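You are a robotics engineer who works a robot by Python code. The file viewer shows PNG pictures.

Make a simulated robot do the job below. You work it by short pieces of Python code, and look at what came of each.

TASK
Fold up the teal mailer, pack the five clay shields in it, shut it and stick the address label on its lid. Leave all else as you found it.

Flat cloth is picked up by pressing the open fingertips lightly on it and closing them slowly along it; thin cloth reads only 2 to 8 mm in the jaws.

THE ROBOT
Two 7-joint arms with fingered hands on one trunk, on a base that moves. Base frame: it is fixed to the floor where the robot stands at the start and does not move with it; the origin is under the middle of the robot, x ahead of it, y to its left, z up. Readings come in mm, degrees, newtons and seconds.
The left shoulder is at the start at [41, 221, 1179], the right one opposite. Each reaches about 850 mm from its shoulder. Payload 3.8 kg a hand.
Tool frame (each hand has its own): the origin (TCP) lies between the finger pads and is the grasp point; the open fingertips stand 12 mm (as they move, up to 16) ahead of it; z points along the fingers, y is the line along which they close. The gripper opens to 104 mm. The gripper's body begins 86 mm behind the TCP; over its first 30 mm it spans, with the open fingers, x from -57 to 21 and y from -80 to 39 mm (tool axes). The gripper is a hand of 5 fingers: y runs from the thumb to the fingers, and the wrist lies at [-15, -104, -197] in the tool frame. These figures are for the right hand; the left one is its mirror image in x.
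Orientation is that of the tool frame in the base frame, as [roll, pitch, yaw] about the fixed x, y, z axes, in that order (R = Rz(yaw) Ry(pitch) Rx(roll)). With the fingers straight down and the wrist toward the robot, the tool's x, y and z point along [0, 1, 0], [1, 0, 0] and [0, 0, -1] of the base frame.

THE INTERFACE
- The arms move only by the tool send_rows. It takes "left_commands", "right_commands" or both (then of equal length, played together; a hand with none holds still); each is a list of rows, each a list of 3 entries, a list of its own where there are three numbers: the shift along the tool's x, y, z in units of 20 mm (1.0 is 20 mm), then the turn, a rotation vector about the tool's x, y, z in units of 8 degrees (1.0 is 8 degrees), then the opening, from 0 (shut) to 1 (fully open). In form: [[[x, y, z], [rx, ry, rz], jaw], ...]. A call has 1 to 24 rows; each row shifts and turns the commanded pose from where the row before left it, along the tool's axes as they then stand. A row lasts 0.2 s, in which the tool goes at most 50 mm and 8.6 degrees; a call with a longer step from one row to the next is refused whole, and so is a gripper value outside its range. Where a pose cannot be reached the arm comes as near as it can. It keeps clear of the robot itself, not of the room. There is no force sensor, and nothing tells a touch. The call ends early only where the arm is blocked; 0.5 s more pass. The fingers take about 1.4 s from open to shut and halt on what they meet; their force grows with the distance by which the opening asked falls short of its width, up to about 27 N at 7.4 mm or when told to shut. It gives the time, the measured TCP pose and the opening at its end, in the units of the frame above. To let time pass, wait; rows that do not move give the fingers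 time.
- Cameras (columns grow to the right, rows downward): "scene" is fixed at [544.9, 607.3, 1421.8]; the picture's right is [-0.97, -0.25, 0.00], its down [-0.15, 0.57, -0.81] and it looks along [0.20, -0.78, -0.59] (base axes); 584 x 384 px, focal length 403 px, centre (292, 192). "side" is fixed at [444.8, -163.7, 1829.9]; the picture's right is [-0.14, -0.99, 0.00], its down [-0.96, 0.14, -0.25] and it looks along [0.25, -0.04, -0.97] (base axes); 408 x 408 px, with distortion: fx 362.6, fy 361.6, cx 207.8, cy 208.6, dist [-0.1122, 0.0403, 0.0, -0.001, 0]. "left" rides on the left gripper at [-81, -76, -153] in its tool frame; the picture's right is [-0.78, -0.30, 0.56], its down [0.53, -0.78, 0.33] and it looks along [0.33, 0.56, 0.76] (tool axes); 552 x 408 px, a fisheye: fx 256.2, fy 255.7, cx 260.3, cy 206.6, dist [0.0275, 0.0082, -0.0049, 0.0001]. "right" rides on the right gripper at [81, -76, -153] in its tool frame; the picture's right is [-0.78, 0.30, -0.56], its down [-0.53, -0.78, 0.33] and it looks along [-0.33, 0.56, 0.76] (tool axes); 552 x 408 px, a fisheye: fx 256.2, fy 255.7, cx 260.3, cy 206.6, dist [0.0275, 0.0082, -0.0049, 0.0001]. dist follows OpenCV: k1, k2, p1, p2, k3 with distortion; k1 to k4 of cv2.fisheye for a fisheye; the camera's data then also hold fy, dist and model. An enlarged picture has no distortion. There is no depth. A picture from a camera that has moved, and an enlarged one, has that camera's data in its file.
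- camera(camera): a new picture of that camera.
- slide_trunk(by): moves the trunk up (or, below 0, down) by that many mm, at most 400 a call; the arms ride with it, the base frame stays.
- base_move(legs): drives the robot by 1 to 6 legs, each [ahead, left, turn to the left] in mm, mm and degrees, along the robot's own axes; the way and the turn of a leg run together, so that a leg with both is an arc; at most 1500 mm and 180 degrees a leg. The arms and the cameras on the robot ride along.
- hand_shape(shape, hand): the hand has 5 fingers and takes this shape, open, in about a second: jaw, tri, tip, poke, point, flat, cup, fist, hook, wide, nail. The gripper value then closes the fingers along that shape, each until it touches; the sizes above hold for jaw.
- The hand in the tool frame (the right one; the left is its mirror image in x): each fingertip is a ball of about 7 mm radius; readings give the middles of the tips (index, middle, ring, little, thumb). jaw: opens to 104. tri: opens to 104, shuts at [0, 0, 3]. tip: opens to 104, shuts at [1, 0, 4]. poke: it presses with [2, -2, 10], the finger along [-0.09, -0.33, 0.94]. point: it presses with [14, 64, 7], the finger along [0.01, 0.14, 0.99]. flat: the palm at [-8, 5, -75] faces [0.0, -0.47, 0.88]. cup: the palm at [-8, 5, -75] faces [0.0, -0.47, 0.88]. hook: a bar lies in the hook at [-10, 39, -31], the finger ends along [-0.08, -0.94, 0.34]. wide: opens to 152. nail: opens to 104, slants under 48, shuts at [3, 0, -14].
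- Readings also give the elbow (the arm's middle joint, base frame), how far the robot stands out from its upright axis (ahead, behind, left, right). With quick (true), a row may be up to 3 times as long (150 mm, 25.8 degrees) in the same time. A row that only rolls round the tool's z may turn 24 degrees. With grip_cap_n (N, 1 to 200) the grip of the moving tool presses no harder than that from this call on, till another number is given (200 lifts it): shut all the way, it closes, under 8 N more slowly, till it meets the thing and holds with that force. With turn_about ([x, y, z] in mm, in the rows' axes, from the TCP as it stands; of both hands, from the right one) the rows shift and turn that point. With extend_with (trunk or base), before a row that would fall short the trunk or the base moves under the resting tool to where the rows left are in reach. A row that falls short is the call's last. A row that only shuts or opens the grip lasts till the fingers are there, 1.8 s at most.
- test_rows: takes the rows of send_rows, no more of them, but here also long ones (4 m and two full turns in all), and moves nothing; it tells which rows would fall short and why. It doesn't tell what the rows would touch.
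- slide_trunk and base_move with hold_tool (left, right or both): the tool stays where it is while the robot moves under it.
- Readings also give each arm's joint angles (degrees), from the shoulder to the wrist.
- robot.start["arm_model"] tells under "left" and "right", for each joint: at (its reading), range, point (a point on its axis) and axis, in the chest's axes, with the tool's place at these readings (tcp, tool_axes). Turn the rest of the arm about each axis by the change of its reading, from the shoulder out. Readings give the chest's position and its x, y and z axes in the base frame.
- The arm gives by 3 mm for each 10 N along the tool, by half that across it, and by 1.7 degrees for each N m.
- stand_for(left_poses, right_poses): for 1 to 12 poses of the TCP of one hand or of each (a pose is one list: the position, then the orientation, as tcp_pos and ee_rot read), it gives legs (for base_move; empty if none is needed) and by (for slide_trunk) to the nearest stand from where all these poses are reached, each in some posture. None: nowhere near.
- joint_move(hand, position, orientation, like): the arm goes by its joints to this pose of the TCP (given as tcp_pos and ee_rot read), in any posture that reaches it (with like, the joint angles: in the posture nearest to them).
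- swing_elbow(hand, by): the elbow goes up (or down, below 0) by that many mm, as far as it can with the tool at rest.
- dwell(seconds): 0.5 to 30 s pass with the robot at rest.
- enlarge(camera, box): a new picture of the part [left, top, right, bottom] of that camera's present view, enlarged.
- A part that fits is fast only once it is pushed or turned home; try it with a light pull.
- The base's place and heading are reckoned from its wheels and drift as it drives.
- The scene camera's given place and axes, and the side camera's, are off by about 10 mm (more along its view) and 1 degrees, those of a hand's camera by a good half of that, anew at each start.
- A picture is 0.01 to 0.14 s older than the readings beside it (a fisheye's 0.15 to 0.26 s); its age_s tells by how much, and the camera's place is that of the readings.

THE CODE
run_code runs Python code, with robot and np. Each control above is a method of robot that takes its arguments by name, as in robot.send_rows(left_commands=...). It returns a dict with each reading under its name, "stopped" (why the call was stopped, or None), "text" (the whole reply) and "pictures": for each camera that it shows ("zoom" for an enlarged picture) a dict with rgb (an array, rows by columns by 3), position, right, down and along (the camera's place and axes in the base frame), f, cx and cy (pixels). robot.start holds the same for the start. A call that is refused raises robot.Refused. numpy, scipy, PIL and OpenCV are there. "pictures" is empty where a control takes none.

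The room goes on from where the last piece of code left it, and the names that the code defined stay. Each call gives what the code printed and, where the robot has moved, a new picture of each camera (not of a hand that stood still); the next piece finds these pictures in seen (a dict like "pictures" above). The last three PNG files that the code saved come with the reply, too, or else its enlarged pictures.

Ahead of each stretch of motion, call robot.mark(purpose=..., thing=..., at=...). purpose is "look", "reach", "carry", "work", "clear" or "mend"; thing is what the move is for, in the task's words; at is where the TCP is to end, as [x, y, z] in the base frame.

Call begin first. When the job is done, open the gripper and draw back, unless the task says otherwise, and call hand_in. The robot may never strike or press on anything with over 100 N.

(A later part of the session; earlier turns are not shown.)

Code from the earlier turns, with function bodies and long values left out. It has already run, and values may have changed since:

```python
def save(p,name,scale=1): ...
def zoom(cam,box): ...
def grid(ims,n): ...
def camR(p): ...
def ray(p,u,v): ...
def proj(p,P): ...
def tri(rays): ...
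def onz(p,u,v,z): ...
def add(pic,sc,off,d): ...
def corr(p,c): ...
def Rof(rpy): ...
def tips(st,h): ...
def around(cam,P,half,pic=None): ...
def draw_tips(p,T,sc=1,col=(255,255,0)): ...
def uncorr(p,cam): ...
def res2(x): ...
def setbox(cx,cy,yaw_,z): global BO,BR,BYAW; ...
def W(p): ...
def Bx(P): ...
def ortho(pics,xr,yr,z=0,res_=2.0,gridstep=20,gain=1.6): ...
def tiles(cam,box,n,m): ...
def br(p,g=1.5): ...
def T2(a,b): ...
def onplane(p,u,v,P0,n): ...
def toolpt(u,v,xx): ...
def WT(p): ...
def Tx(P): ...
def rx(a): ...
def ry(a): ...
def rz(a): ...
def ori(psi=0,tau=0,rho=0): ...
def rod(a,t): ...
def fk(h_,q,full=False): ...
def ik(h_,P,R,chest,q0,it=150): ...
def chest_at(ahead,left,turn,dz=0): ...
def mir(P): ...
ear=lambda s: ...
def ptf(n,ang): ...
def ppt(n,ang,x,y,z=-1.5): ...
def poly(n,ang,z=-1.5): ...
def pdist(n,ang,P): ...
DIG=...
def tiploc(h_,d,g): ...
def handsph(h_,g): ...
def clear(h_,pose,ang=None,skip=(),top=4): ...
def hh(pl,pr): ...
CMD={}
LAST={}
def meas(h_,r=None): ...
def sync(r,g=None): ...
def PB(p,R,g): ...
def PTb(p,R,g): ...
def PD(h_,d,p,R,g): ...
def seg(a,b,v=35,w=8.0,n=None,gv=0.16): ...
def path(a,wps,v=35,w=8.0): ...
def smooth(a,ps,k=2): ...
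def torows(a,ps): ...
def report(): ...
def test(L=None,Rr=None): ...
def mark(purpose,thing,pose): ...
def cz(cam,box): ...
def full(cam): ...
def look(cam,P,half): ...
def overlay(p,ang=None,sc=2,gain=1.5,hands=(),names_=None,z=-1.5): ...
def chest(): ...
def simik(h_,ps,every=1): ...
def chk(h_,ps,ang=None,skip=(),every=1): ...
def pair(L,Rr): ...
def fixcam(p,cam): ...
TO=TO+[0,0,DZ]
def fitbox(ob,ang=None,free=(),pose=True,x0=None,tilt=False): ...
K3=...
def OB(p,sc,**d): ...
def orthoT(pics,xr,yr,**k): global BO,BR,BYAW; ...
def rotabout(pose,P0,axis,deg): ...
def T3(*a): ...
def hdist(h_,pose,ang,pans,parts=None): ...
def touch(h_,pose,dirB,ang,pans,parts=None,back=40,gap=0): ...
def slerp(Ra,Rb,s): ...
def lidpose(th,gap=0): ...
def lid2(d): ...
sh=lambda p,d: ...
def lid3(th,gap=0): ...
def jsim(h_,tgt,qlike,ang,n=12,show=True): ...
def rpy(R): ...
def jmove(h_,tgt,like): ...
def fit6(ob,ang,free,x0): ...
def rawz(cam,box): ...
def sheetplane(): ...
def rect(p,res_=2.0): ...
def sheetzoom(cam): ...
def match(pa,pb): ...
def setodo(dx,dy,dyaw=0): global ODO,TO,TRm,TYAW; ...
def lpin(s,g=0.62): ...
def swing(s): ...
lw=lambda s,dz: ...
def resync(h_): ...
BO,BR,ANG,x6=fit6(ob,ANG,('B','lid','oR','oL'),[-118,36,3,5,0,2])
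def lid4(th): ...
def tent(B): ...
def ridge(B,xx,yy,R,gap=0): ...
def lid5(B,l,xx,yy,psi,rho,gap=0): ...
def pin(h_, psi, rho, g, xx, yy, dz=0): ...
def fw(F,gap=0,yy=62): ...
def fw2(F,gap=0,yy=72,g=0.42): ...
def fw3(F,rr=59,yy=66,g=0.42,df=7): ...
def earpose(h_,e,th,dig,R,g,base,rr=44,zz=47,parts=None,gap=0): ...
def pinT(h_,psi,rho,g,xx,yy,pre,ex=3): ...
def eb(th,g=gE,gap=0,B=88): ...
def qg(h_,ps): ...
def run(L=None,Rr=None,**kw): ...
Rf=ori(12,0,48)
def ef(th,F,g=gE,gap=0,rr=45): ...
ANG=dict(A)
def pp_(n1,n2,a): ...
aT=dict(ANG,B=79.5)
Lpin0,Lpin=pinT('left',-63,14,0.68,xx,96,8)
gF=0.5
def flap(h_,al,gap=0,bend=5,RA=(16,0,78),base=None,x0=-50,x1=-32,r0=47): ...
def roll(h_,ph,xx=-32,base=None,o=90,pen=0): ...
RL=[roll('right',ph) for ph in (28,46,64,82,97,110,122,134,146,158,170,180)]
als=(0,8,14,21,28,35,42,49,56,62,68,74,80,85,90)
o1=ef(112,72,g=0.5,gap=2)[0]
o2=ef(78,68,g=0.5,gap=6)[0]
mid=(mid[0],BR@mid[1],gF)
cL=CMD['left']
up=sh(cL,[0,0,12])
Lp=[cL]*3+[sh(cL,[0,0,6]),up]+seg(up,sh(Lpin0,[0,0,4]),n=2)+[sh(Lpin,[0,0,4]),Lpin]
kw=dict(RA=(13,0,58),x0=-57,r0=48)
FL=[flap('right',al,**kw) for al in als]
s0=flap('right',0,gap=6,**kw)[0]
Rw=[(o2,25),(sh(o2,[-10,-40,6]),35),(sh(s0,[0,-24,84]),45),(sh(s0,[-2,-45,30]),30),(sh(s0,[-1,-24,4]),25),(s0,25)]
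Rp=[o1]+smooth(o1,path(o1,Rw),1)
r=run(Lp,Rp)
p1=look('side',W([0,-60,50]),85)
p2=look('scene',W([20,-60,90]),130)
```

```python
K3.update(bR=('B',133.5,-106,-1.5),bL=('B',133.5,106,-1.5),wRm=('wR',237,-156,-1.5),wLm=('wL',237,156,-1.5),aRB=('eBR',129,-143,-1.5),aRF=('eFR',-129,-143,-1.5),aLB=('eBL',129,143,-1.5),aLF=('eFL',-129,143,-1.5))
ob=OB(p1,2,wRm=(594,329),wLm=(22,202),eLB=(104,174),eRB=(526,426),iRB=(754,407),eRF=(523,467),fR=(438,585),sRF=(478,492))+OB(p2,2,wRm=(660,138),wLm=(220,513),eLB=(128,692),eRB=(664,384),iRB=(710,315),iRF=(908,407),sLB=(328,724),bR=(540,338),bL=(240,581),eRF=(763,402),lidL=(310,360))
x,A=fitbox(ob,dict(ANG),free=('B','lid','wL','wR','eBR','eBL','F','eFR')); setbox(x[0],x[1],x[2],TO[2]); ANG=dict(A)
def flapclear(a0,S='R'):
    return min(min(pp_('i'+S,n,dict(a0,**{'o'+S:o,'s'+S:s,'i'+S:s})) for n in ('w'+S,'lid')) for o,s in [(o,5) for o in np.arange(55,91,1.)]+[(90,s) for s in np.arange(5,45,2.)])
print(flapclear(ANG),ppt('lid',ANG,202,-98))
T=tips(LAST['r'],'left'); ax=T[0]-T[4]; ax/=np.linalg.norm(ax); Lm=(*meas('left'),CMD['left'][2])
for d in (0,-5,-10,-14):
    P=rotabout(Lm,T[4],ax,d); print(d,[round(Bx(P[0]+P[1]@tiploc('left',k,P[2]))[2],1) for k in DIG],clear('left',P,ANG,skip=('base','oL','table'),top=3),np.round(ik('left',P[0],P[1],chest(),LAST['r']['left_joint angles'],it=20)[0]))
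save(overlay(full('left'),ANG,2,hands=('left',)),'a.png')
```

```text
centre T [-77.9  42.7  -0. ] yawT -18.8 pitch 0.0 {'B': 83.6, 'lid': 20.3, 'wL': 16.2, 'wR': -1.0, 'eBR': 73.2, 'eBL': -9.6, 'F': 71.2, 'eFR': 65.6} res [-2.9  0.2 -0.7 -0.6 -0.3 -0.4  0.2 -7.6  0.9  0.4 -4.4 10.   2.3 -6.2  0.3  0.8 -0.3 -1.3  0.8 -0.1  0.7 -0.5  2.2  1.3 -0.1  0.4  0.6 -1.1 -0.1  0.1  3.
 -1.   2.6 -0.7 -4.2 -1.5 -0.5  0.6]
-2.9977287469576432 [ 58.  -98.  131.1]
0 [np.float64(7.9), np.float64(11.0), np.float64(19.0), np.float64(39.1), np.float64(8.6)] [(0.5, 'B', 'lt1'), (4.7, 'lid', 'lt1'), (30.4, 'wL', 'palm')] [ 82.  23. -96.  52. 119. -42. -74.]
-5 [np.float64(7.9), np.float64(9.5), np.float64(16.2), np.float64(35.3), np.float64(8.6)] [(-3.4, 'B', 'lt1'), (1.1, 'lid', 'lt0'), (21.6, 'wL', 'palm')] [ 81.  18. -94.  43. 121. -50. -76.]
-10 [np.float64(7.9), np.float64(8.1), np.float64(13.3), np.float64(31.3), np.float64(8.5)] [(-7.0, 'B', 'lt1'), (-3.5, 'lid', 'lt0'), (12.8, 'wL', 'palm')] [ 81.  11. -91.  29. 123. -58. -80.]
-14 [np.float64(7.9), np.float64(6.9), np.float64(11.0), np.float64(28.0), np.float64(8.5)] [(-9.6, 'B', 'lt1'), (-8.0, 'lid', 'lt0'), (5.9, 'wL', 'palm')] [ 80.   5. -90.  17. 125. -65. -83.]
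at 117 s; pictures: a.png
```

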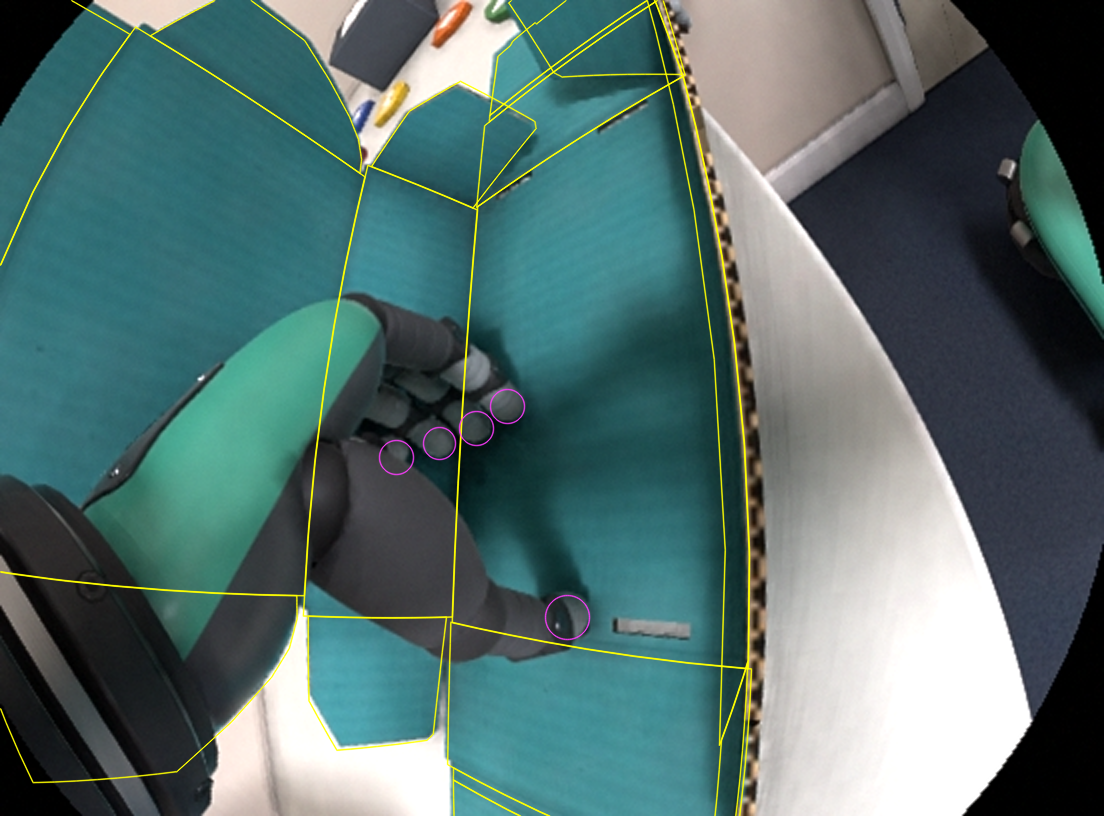

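```python
ANG.update(F=66,eFR=68,eBR=75); aT=dict(ANG,B=78.5)
FL=[flap('right',al,**kw) for al in als]; RL=[roll('right',ph) for ph in (28,46,64,82,97,110,122,134,146,158,170,180)]
cL=CMD['left']; Lp0=cL
Lp=[rotabout(cL,T[4],ax,d) for d in (-2.2,-4.4,-6.5)]
Rp=[FL[0][0]]+[sh(FL[1][0],[0,0,-12])]+[p for p,a in FL[1:9]]
mark('work','right side wall of the teal mailer',Rp[-1])
r=run(Lp,Rp)
print(Bx(tips(r,'right')))
a=FL[8][1]
p1=look('side',W([0,-100,50]),60); p2=look('scene',W([20,-90,90]),100)
save(overlay(p1,a,2,hands=('left','right')),'a.png'); save(overlay(p2,a,2,hands=('left','right')),'b.png'); save(overlay(full('right'),a,2,hands=('right',)),'c.png')
```

```text
left tcpB [11.6 58.8 10.1] err [3.6 1.2 7.7] rot [-1.5 -0.5  0.2] gap 69.0 q [  86.   15. -106.   38.  137.  -50.  -81.] elbT [-370.  290.  312.]
right tcpB [ -57.4 -202.8   77. ] err [-1.1 -1.1 -0.1] rot [-0.3 -0.2  0.2] gap 50.8 q [  6.  38.  -8. 101. 108. -42. -46.] elbT [-625. -375.  144.]
[[ -44.1 -179.8   95.8]
 [ -29.6 -185.2   88.8]
 [ -16.  -193.5   83.6]
 [  -1.4 -206.3   88.5]
 [ -76.7 -220.    54.1]]
at 119 s; pictures: scene, right, left, side, a.png, b.png, c.png
```

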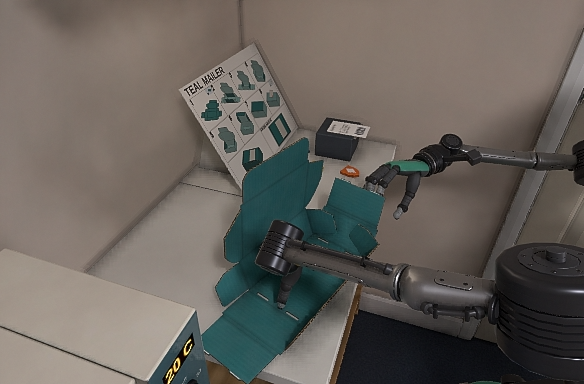

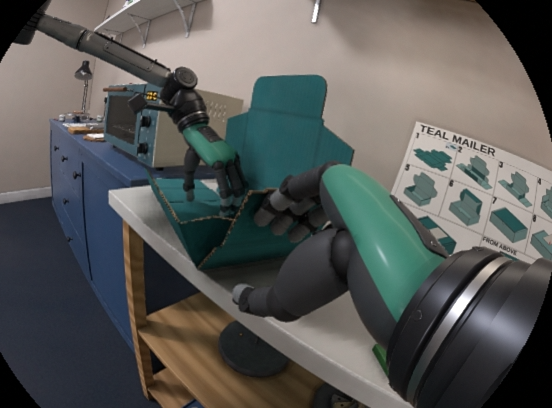

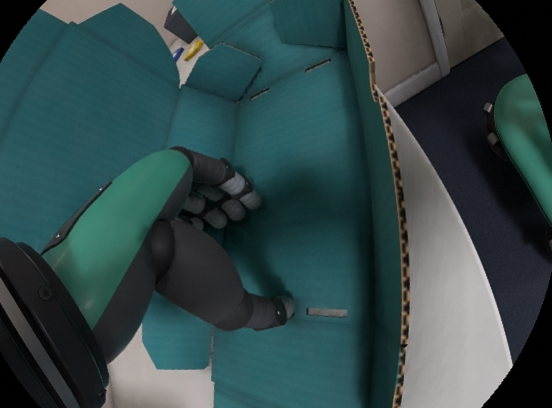

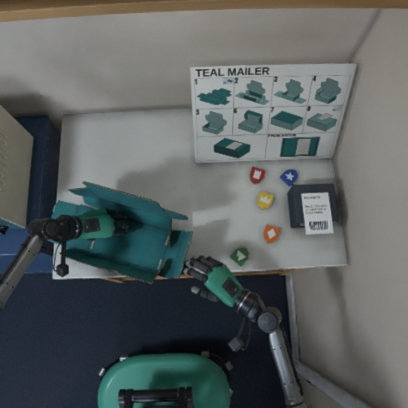

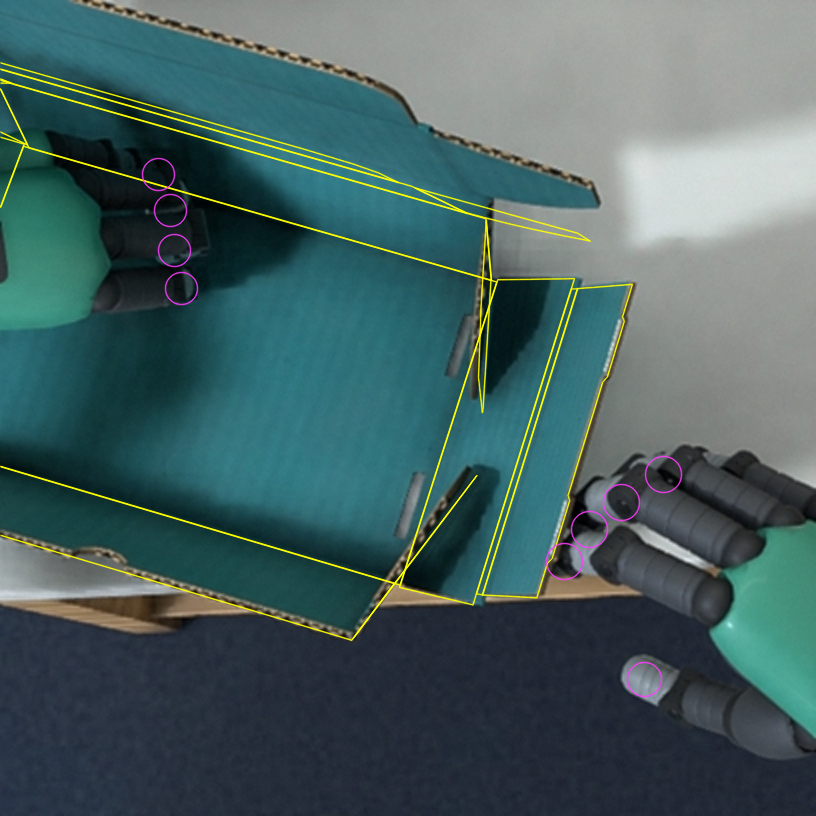

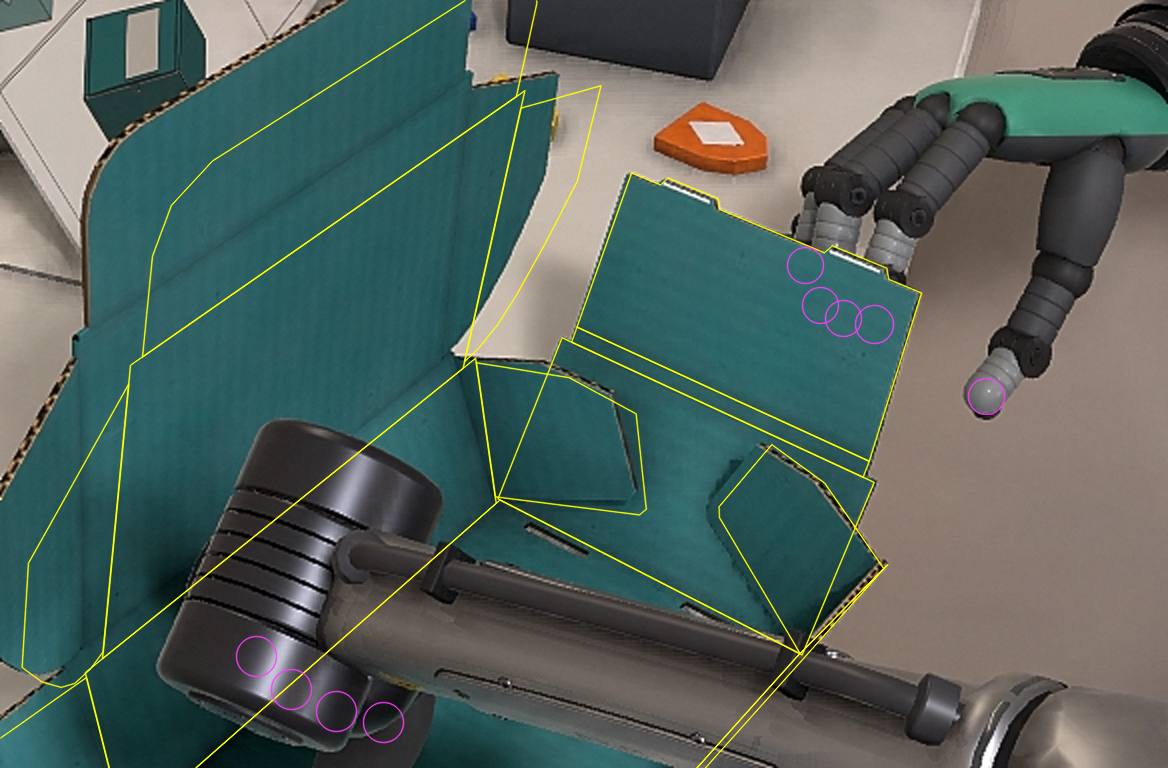

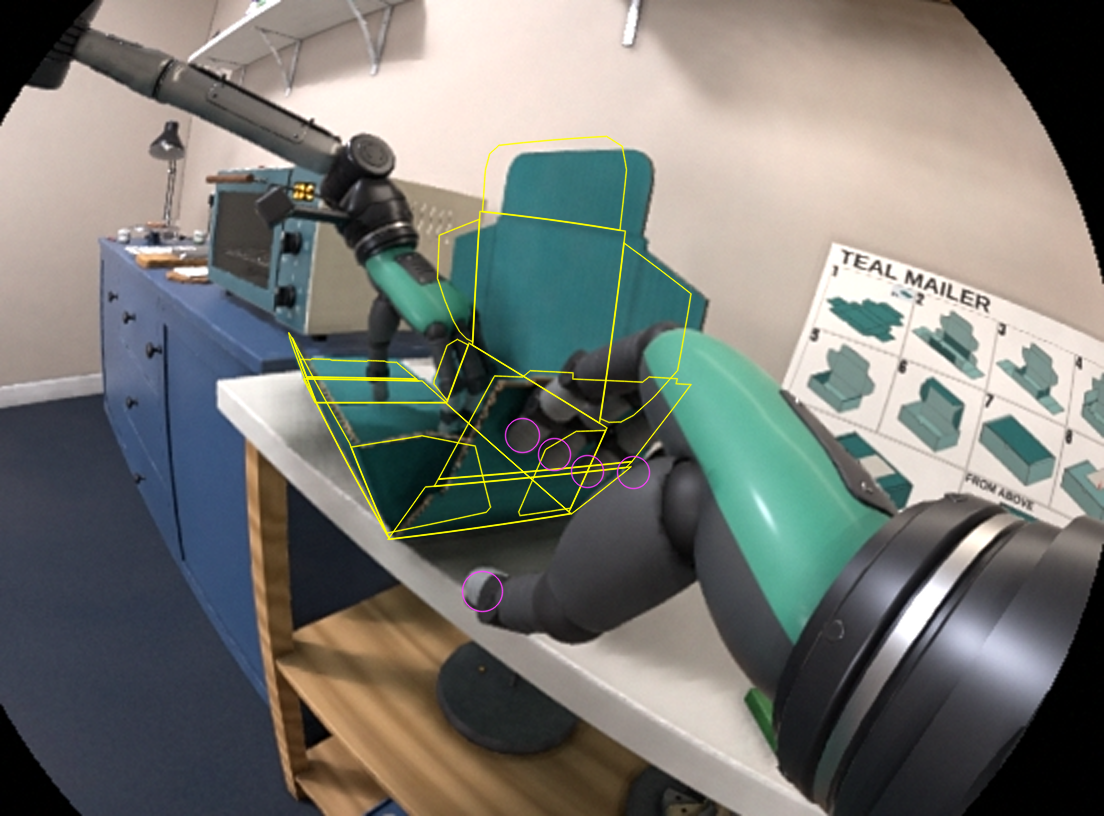

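```python
Lp=[rotabout(Lp0,T[4],ax,d) for d in (-5,-3.5,-2.5)]
Rp=[p for p,a in FL[9:]]+[p for p,a in RL[:3]]
mark('work','right side wall of the teal mailer',Rp[-1])
r=run(Lp,Rp)
print(Bx(tips(r,'right')))
a=dict(RL[2][1],eFR=88,eBR=88)
p1=look('side',W([0,-100,50]),50); p2=look('scene',W([10,-90,60]),75)
save(overlay(p1,a,2,hands=('left','right')),'a.png'); save(overlay(p2,a,2,hands=('left','right')),'b.png'); save(overlay(full('right'),None,2,hands=('right',)),'c.png')
```

```text
left tcpB [11.3 58.2 12.1] err [2.9 0.5 9.7] rot [-1.3 -0.6  0.1] gap 68.7 q [  87.   19. -108.   47.  134.  -43.  -79.] elbT [-371.  312.  321.]
right tcpB [ -26.9 -100.8   82.8] err [-2.1 -3.5 -0.3] rot [ 0.  -0.3  0.1] gap 52.3 q [ 31.  27. -23.  86.  96. -54. -74.] elbT [-519. -322.  146.]
[[ -34.3  -72.3  100. ]
 [ -16.9  -72.6  100.9]
 [  -1.2  -75.2  105.7]
 [  11.   -80.7  120.6]
 [ -24.1 -126.2   59.6]]
at 122 s; pictures: scene, right, left, side, a.png, b.png, c.png
```

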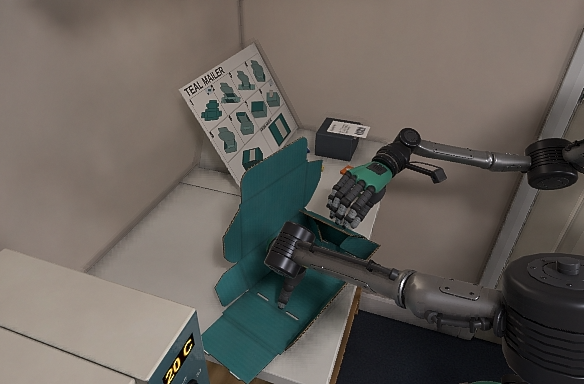

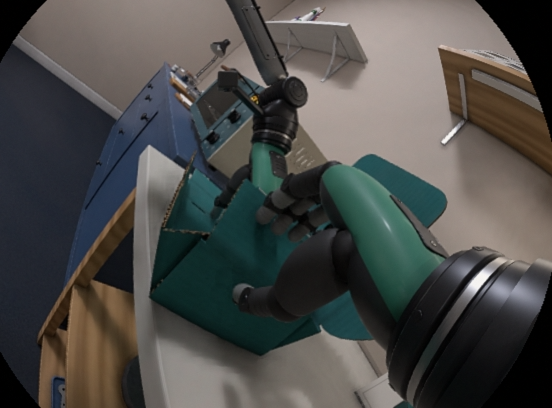

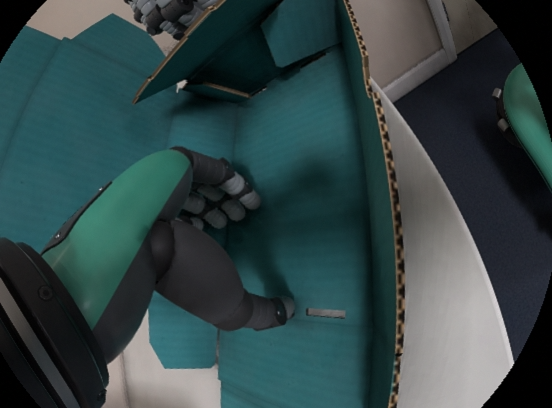

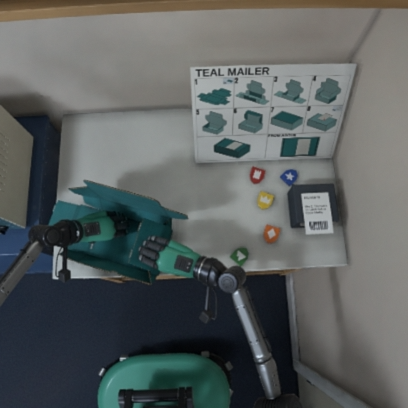

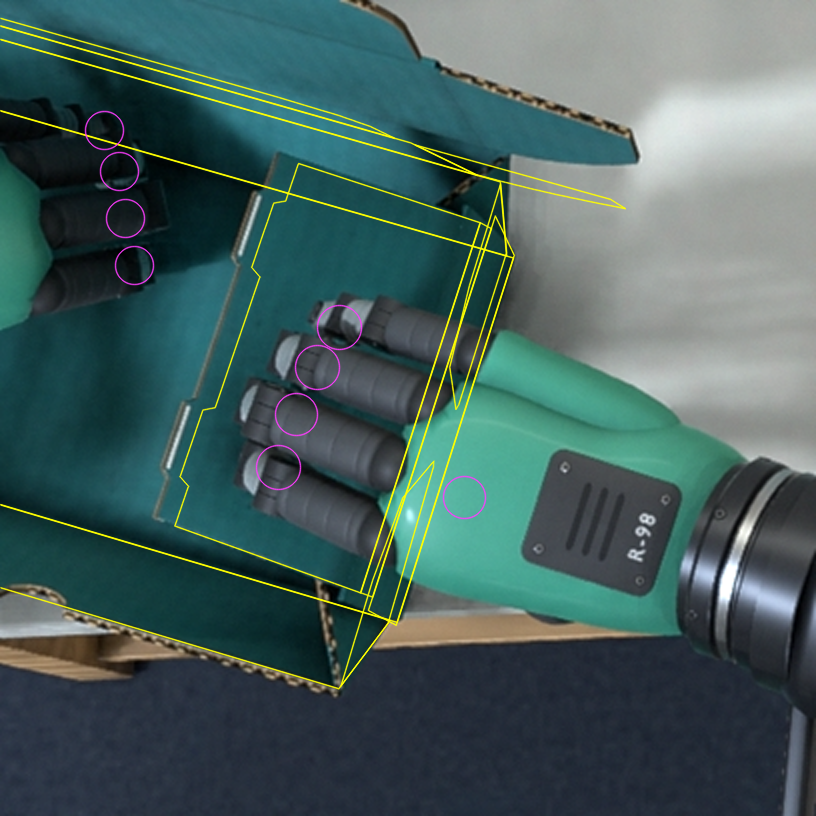

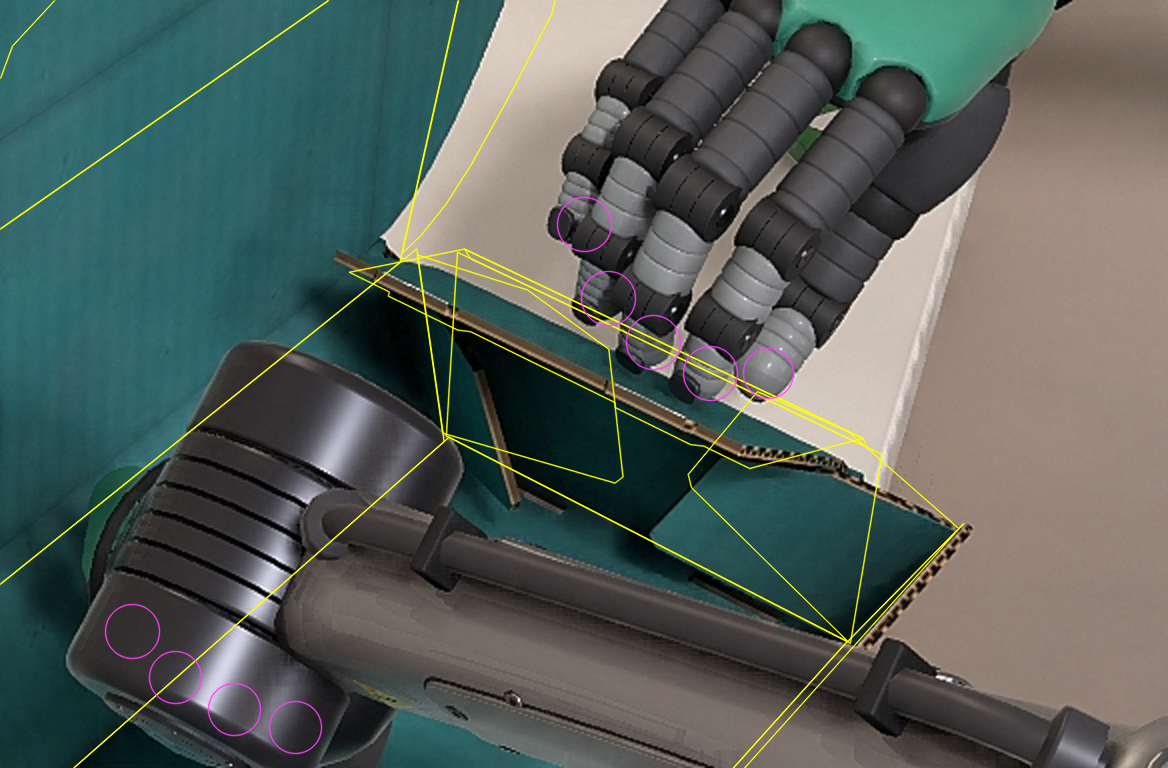

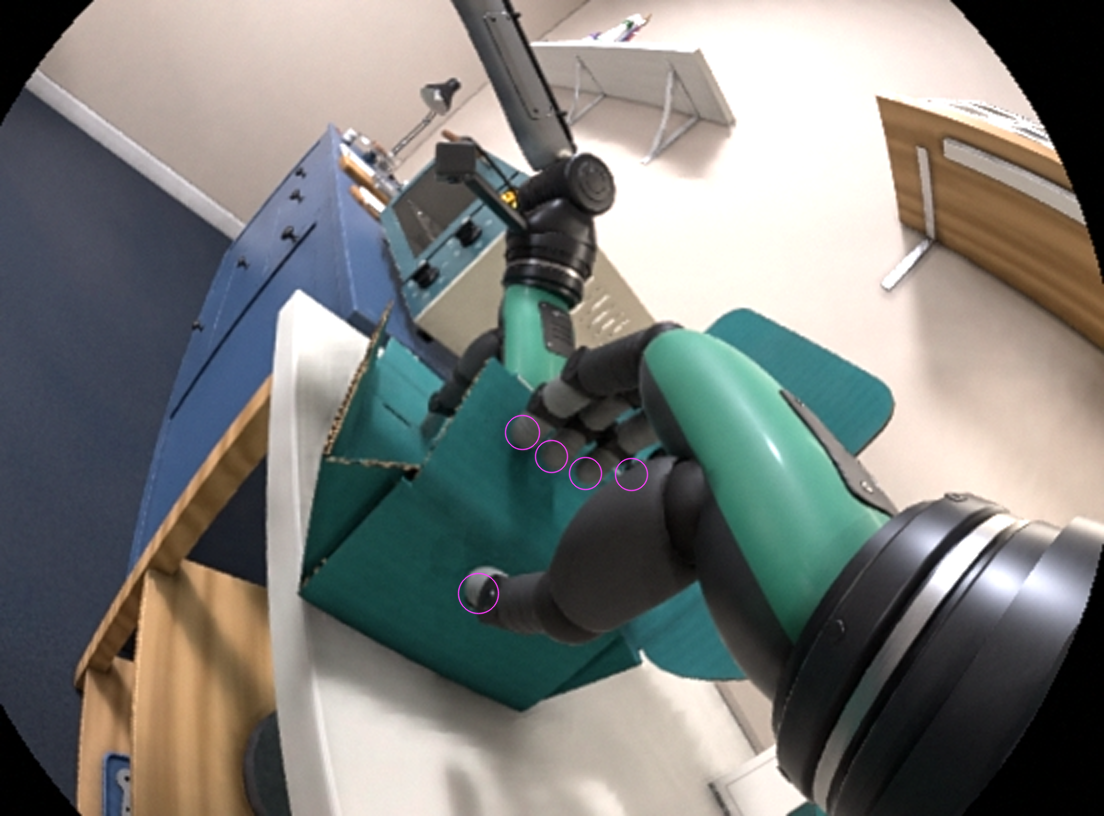

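```python
K3.update(iRFm=('iR',-61,-248,-1.5),iRBm=('iR',61,-248,-1.5),lRB=('eBR',71.5,-167,-1.5),lRF=('eFR',-71.5,-167,-1.5),oRF=('oR',-68,-177,-3),fRm=('F',-134,-106,-1.5),oLF=('oL',-68,177,-3),iLFm=('iL',-61,248,-1.5),iLBm=('iL',61,248,-1.5),lLB=('eBL',71.5,167,-1.5),lLF=('eFL',-71.5,167,-1.5),fLm=('F',-134,106,-1.5))
p3=full('right')
ob=OB(p1,2,iRBm=(278,152),iRFm=(155,518),fRm=(338,693),wRm=(634,130),bR=(508,158))+OB(p2,2,iRBm=(338,255),iRFm=(742,452),lRB=(515,505),eRB=(478,372),lRF=(652,535),fRm=(968,527),bR=(388,245))+OB(p3,2,oRF=(402,480),iRFm=(492,360),fRm=(326,457))
x,A=fitbox(ob,dict(ANG,oR=105,sR=20,iR=20,eBR=130,eFR=120,B=70),free=('B','lid','eBR','F','eFR','oR','sR','iR'),pose=False)
save(overlay(p1,A,2,hands=('left','right')),'a.png'); save(overlay(p2,A,2,hands=('left','right')),'b.png'); save(overlay(p3,A,2,hands=('right',)),'c.png')
R_,t_=ptf('iR',A); print((Bx(tips(LAST['r'],'right'))-t_)@R_)
```

```text
centre T [-77.9  42.7  -0. ] yawT -18.78 pitch 0.0 {'B': 69.2, 'lid': 22.6, 'eBR': 121.4, 'F': 65.2, 'eFR': 111.3, 'oR': 97.0, 'sR': 45.2, 'iR': 1.8} res [ 1.3  0.8  0.7  0.5  0.1 -0.6 -0.3 -0.1  0.8 -1.   0.6  0.5  0.4  0.4  1.2  1.3 -0.4  0.6  0.4  0.1 -0.5 -0.3 -0.3 -0.5 -0.6 -2.  -2.3 -3.2 -0.2 -3.1]
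[[ -34.3 -219.2  -12.1]
 [ -16.9 -219.5  -13. ]
 [  -1.2 -220.2  -18.4]
 [  11.  -224.6  -33.6]
 [ -24.1 -151.8  -11. ]]
at 122 s; pictures: a.png, b.png, c.png
```

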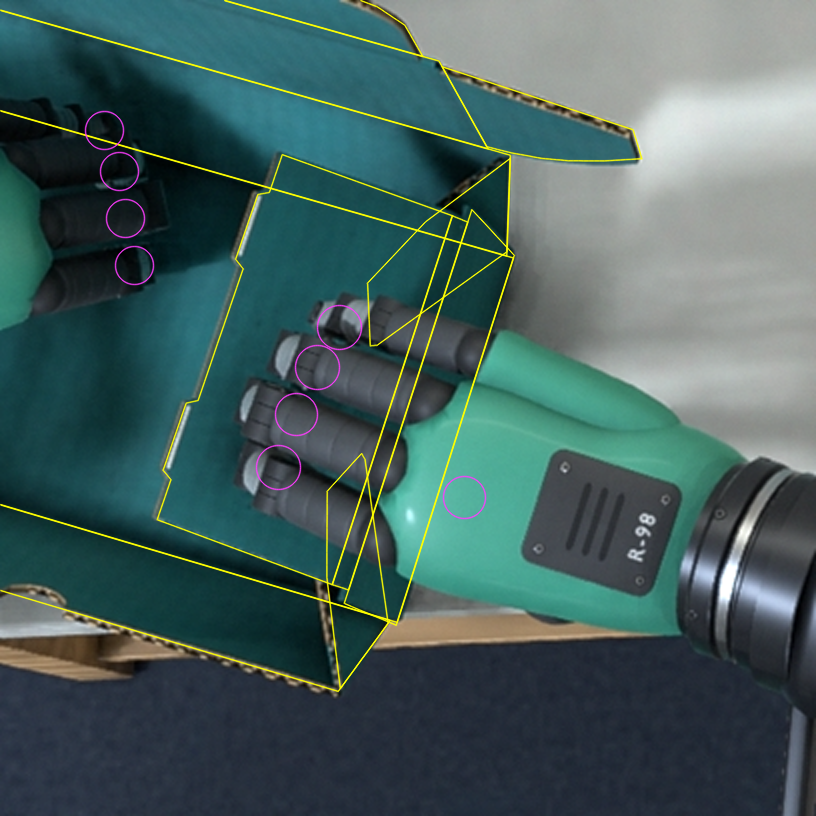

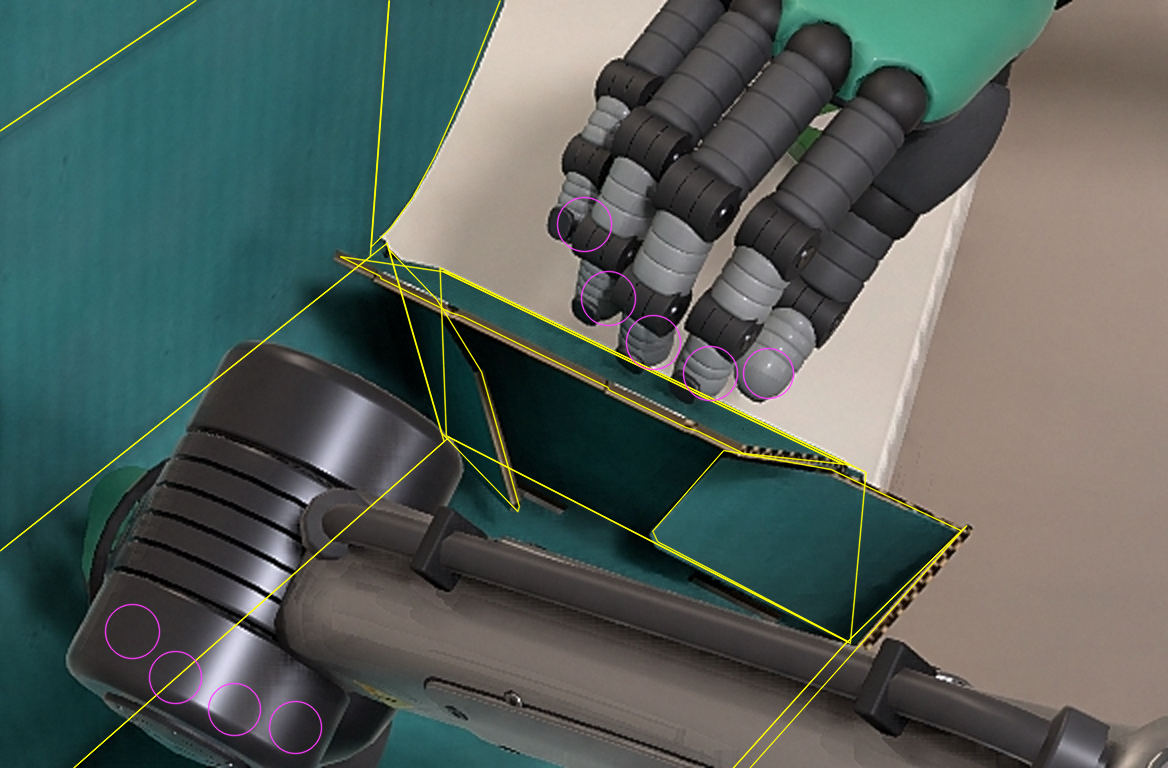

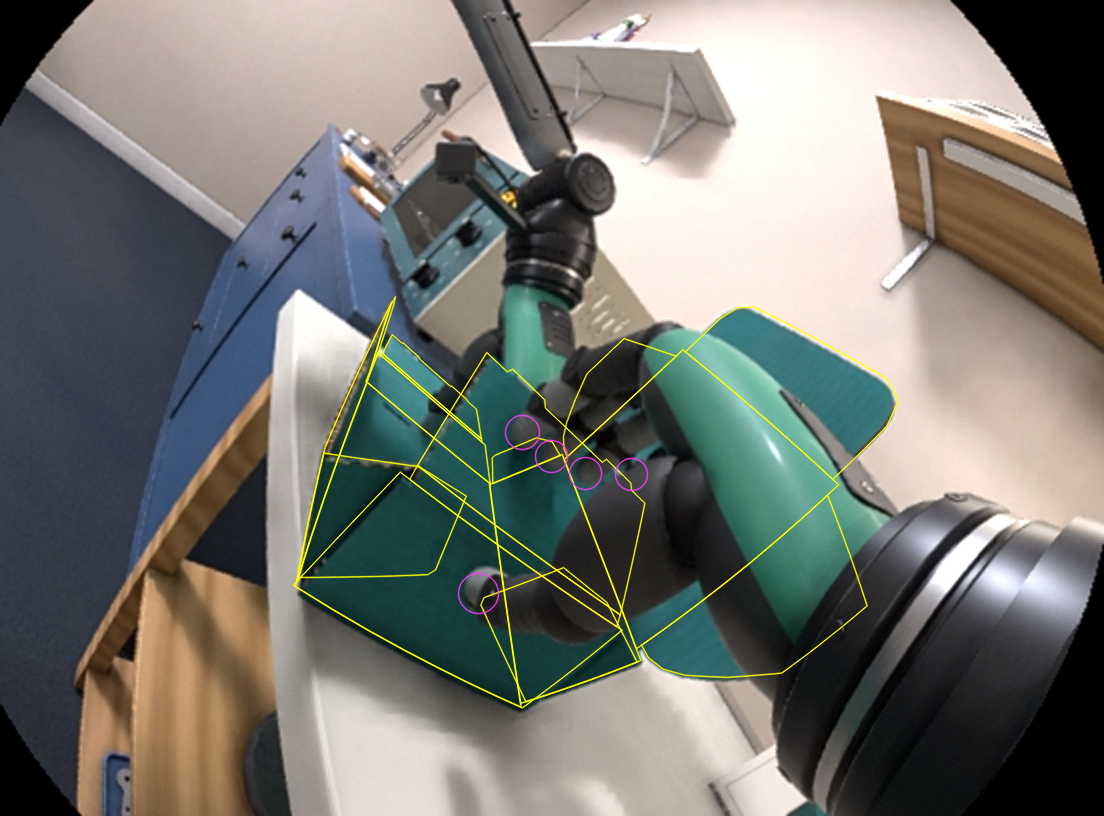

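```python
def roll(h_,ph,xx=-32,base=None,o=90,rr=38.5,dg=0):
    s=1 if h_=='left' else -1; S='L' if s>0 else 'R'
    tau=np.interp(ph,[10,50,90,110,135,160,180],[48,42,29,19,7,-1,-3])
    a=dict(base or aT); a.update({'o'+S:o,'s'+S:ph/2,'i'+S:ph/2}); n=ptf('i'+S,a)[0][:,2]; R=ori(-s*np.interp(ph,[10,135],[86,90]),tau,s*8)
    P=ppt('i'+S,a,xx,s*(183.3+rr),-10); sep=(117.5-abs(P[1]))/np.cos(np.radians(tau)); g=min(gF,max(0,(sep-15)/102.8+dg))
    return PD(h_,'ix',P,R,g),a
RL=[roll('right',ph) for ph in (72,86,99,111,123)]
for p,a in RL: print(a['sR']*2,round(p[2],2),[np.round(Bx(p[0]+p[1]@tiploc('right',k,p[2]))) for k in ('ix','th')])
Lp=[rotabout(Lp0,T[4],ax,d) for d in (1,5,9)]
Rp=[p for p,a in RL]
mark('work','right side wall of the teal mailer',Rp[-1])
r=run(Lp,Rp,grip_cap_n=10)
print(Bx(tips(r,'right')))
a=dict(RL[-1][1],eFR=90,eBR=90,B=72,lid=22)
p1=look('side',W([0,-100,50]),50); p2=look('scene',W([10,-90,60]),75); p3=full('right')
save(overlay(p1,a,2,hands=('left','right')),'a.png'); save(overlay(p2,None,2,gain=2,hands=('left','right')),'b.png'); save(overlay(p3,None,2,hands=('right',)),'c.png')
```

```text
72.0 0.41 [array([-32., -71.,  92.]), array([ -23., -118.,   61.])]
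86.0 0.43 [array([-32., -66.,  83.]), array([ -23., -118.,   55.])]
99.0 0.42 [array([-32., -64.,  73.]), array([ -24., -118.,   51.])]
111.0 0.4 [array([-32., -64.,  65.]), array([ -24., -118.,   49.])]
123.0 0.37 [array([-32., -66.,  56.]), array([ -25., -118.,   46.])]
left tcpB [ 9.8 57.1 11.4] err [ 0.4 -1.1  8.8] rot [-0.8 -0.6  0.1] gap 69.1 q [  90.   25. -114.   62.  129.  -25.  -76.] elbT [-381.  342.  336.]
right tcpB [-27.1 -90.2  71.1] err [-1.2  2.  16.4] rot [ 2.6 -0.9  0.2] gap 43.9 q [ 43.  30. -37.  88.  74. -59. -49.] elbT [-476. -329.  181.]
[[ -33.2  -57.3   75.7]
 [ -16.5  -63.1   77.8]
 [  -0.   -64.2   82.3]
 [  13.1  -65.8   96.9]
 [ -25.6 -114.9   61.2]]
at 123 s; pictures: scene, right, left, side, a.png, b.png, c.png
```

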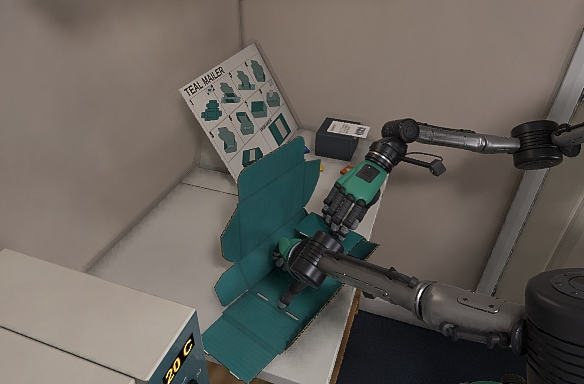

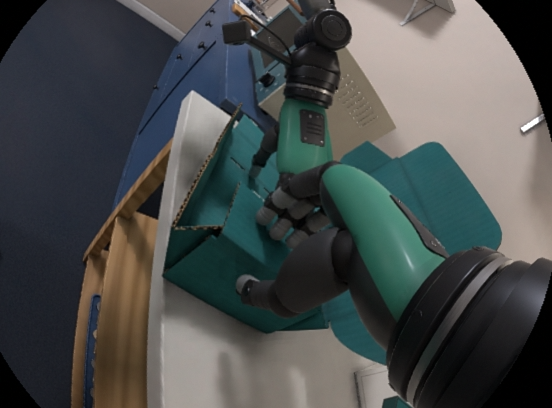

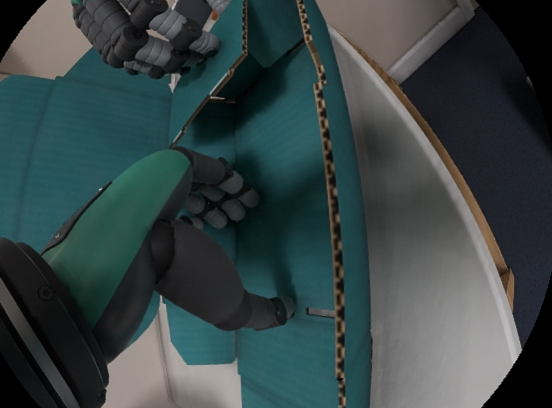

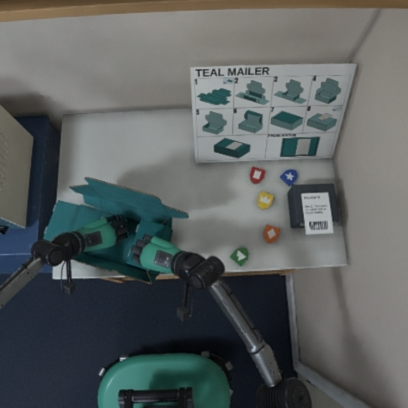

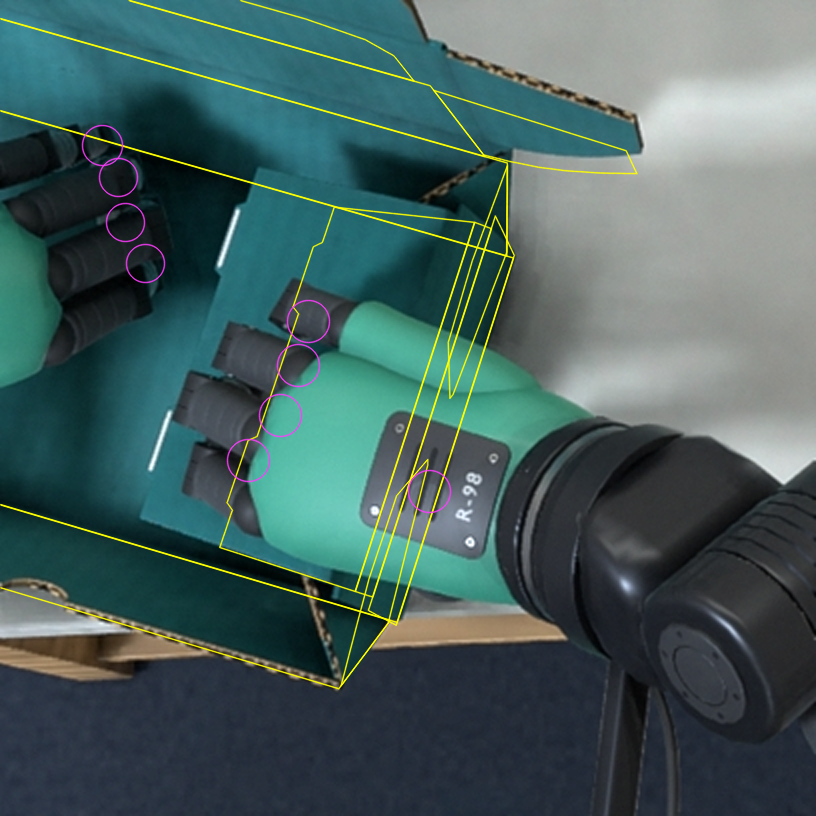

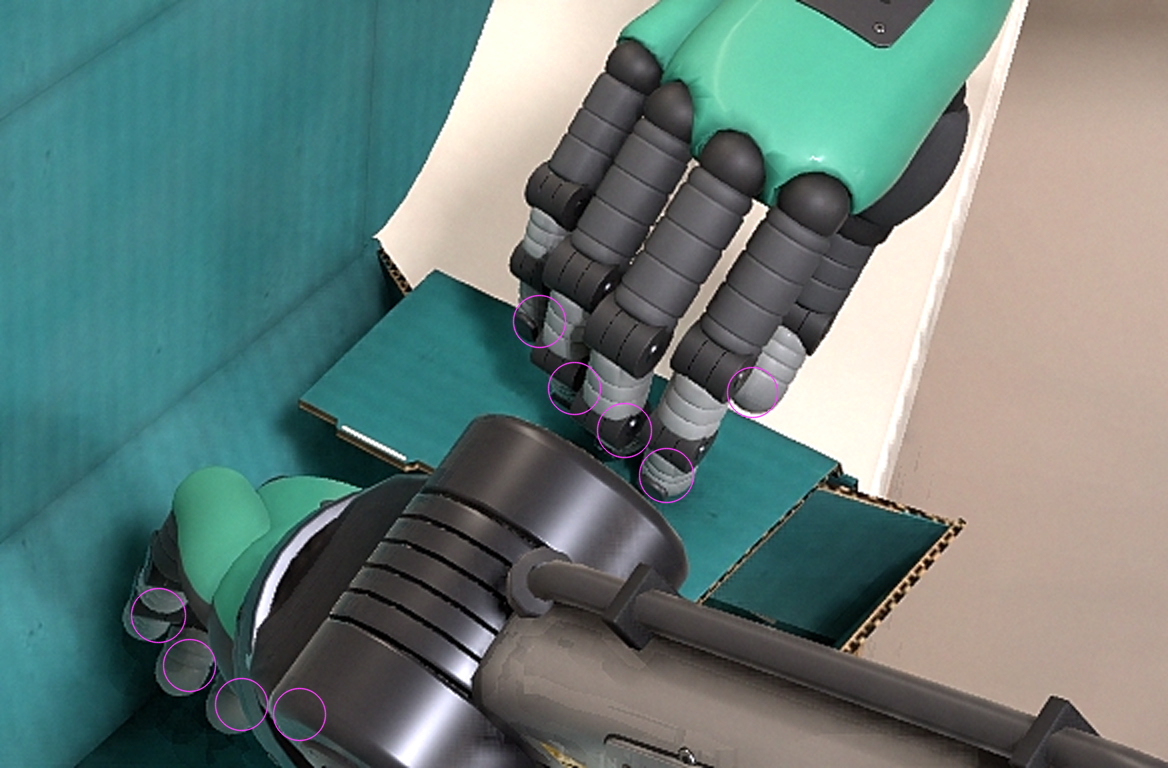

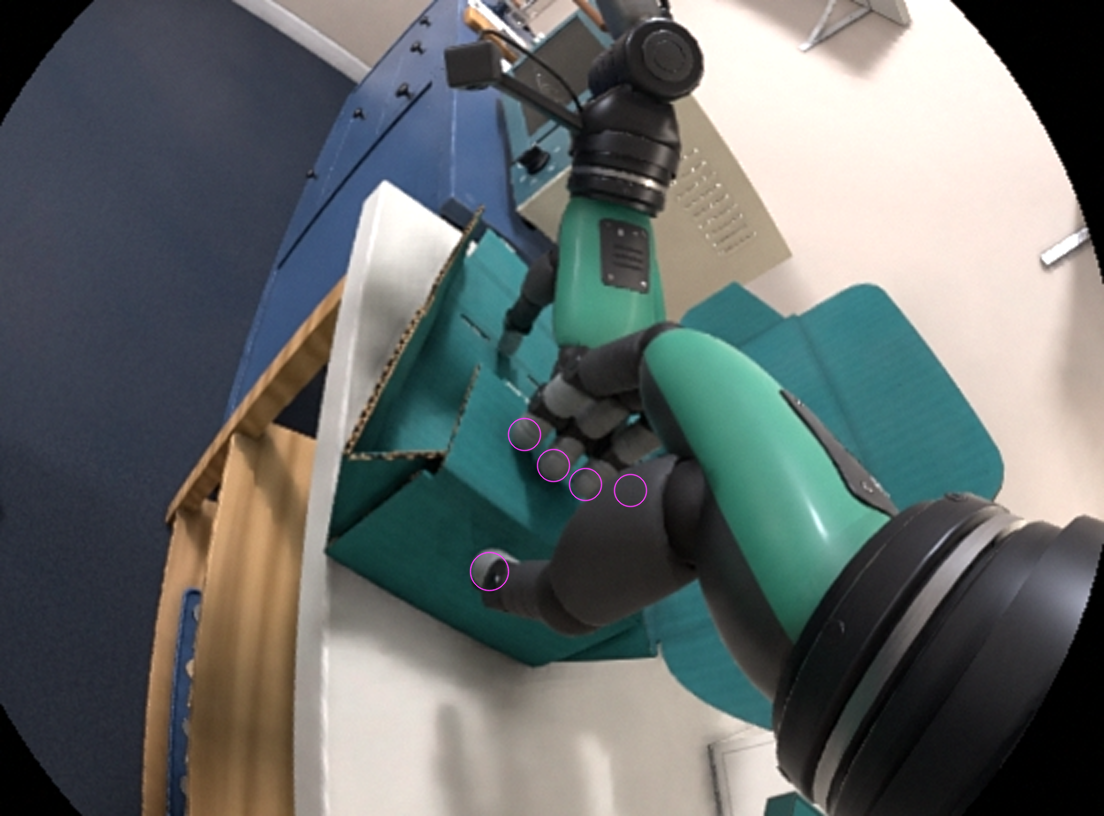

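```python
pA=PD('right','ix',[-32,-61,78],ori(87,22,-8),0.44); pB=PD('right','ix',[-32,-67,88],ori(87,30,-8),0.44); pC=PD('right','ix',[-32,-72,94],ori(87,33,-8),0.44)
Rp=[pA,pB,pC]
mark('mend','right side wall of the teal mailer',pC)
r=run(None,Rp)
print(Bx(tips(r,'right')))
p1=look('side',W([0,-100,50]),50); p2=look('scene',W([10,-90,60]),75); p3=full('right')
save(overlay(p1,None,2,gain=2),'a.png'); save(overlay(p2,None,2,gain=2),'b.png'); save(overlay(p3,None,2),'c.png')
```

```text
Traceback (most recent call last):
  File "code110", line 4, in <module>
    r=run(None,Rp)
  File "code92", line 11, in run
    def run(L=None,Rr=None,**kw): return _run(qg('left',L) if L else None,qg('right',Rr) if Rr else None,**kw)
                                         ~~~~^^^^^^^^^^^^^^^^^^^^^^^^^^^^^^^^^^^^^^^^^^^^^^^^^^^^^^^^^^^^^^^^^
  File "code13", line 119, in run
    r=robot.send_rows(**a,**kw); LAST['r']=r
Refused: row 1 steps farther than a row can; nothing moved
at 123 s; pictures: scene, side
```

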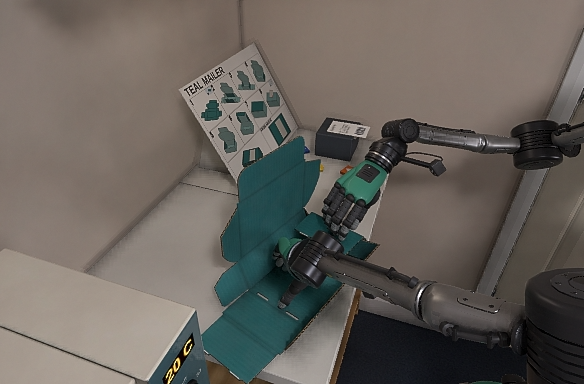

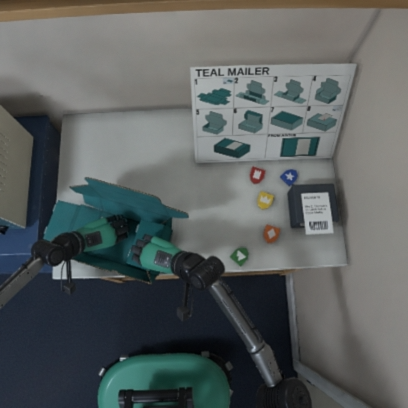

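```python
Rp=path(CMD['right'],[pA,pB,pC],v=20)
r=run(None,Rp)
print(Bx(tips(r,'right')))
p1=look('side',W([0,-100,50]),50); p2=look('scene',W([10,-90,60]),75); p3=full('right')
save(overlay(p1,None,2,gain=2),'a.png'); save(overlay(p2,None,2,gain=2),'b.png'); save(overlay(p3,None,2),'c.png')
```

```text
left tcpB [11.9 56.2 11.8] err [ 2.6 -2.   9.2] rot [-1.2 -0.5 -0.1] gap 69.0 q [  91.   25. -114.   63.  129.  -25.  -76.] elbT [-380.  344.  338.]
right tcpB [ -25.7 -100.4   81.8] err [-0.1 -1.3  0.2] rot [-0.4 -0.2  0.2] gap 46.4 q [ 32.  30. -27.  89.  91. -52. -67.] elbT [-516. -330.  153.]
[[ -32.1  -72.    93.4]
 [ -14.9  -73.    96.3]
 [   0.9  -74.9  101.8]
 [  13.3  -81.7  114.8]
 [ -23.3 -124.8   62.7]]
at 125 s; pictures: scene, right, side, a.png, b.png, c.png
```

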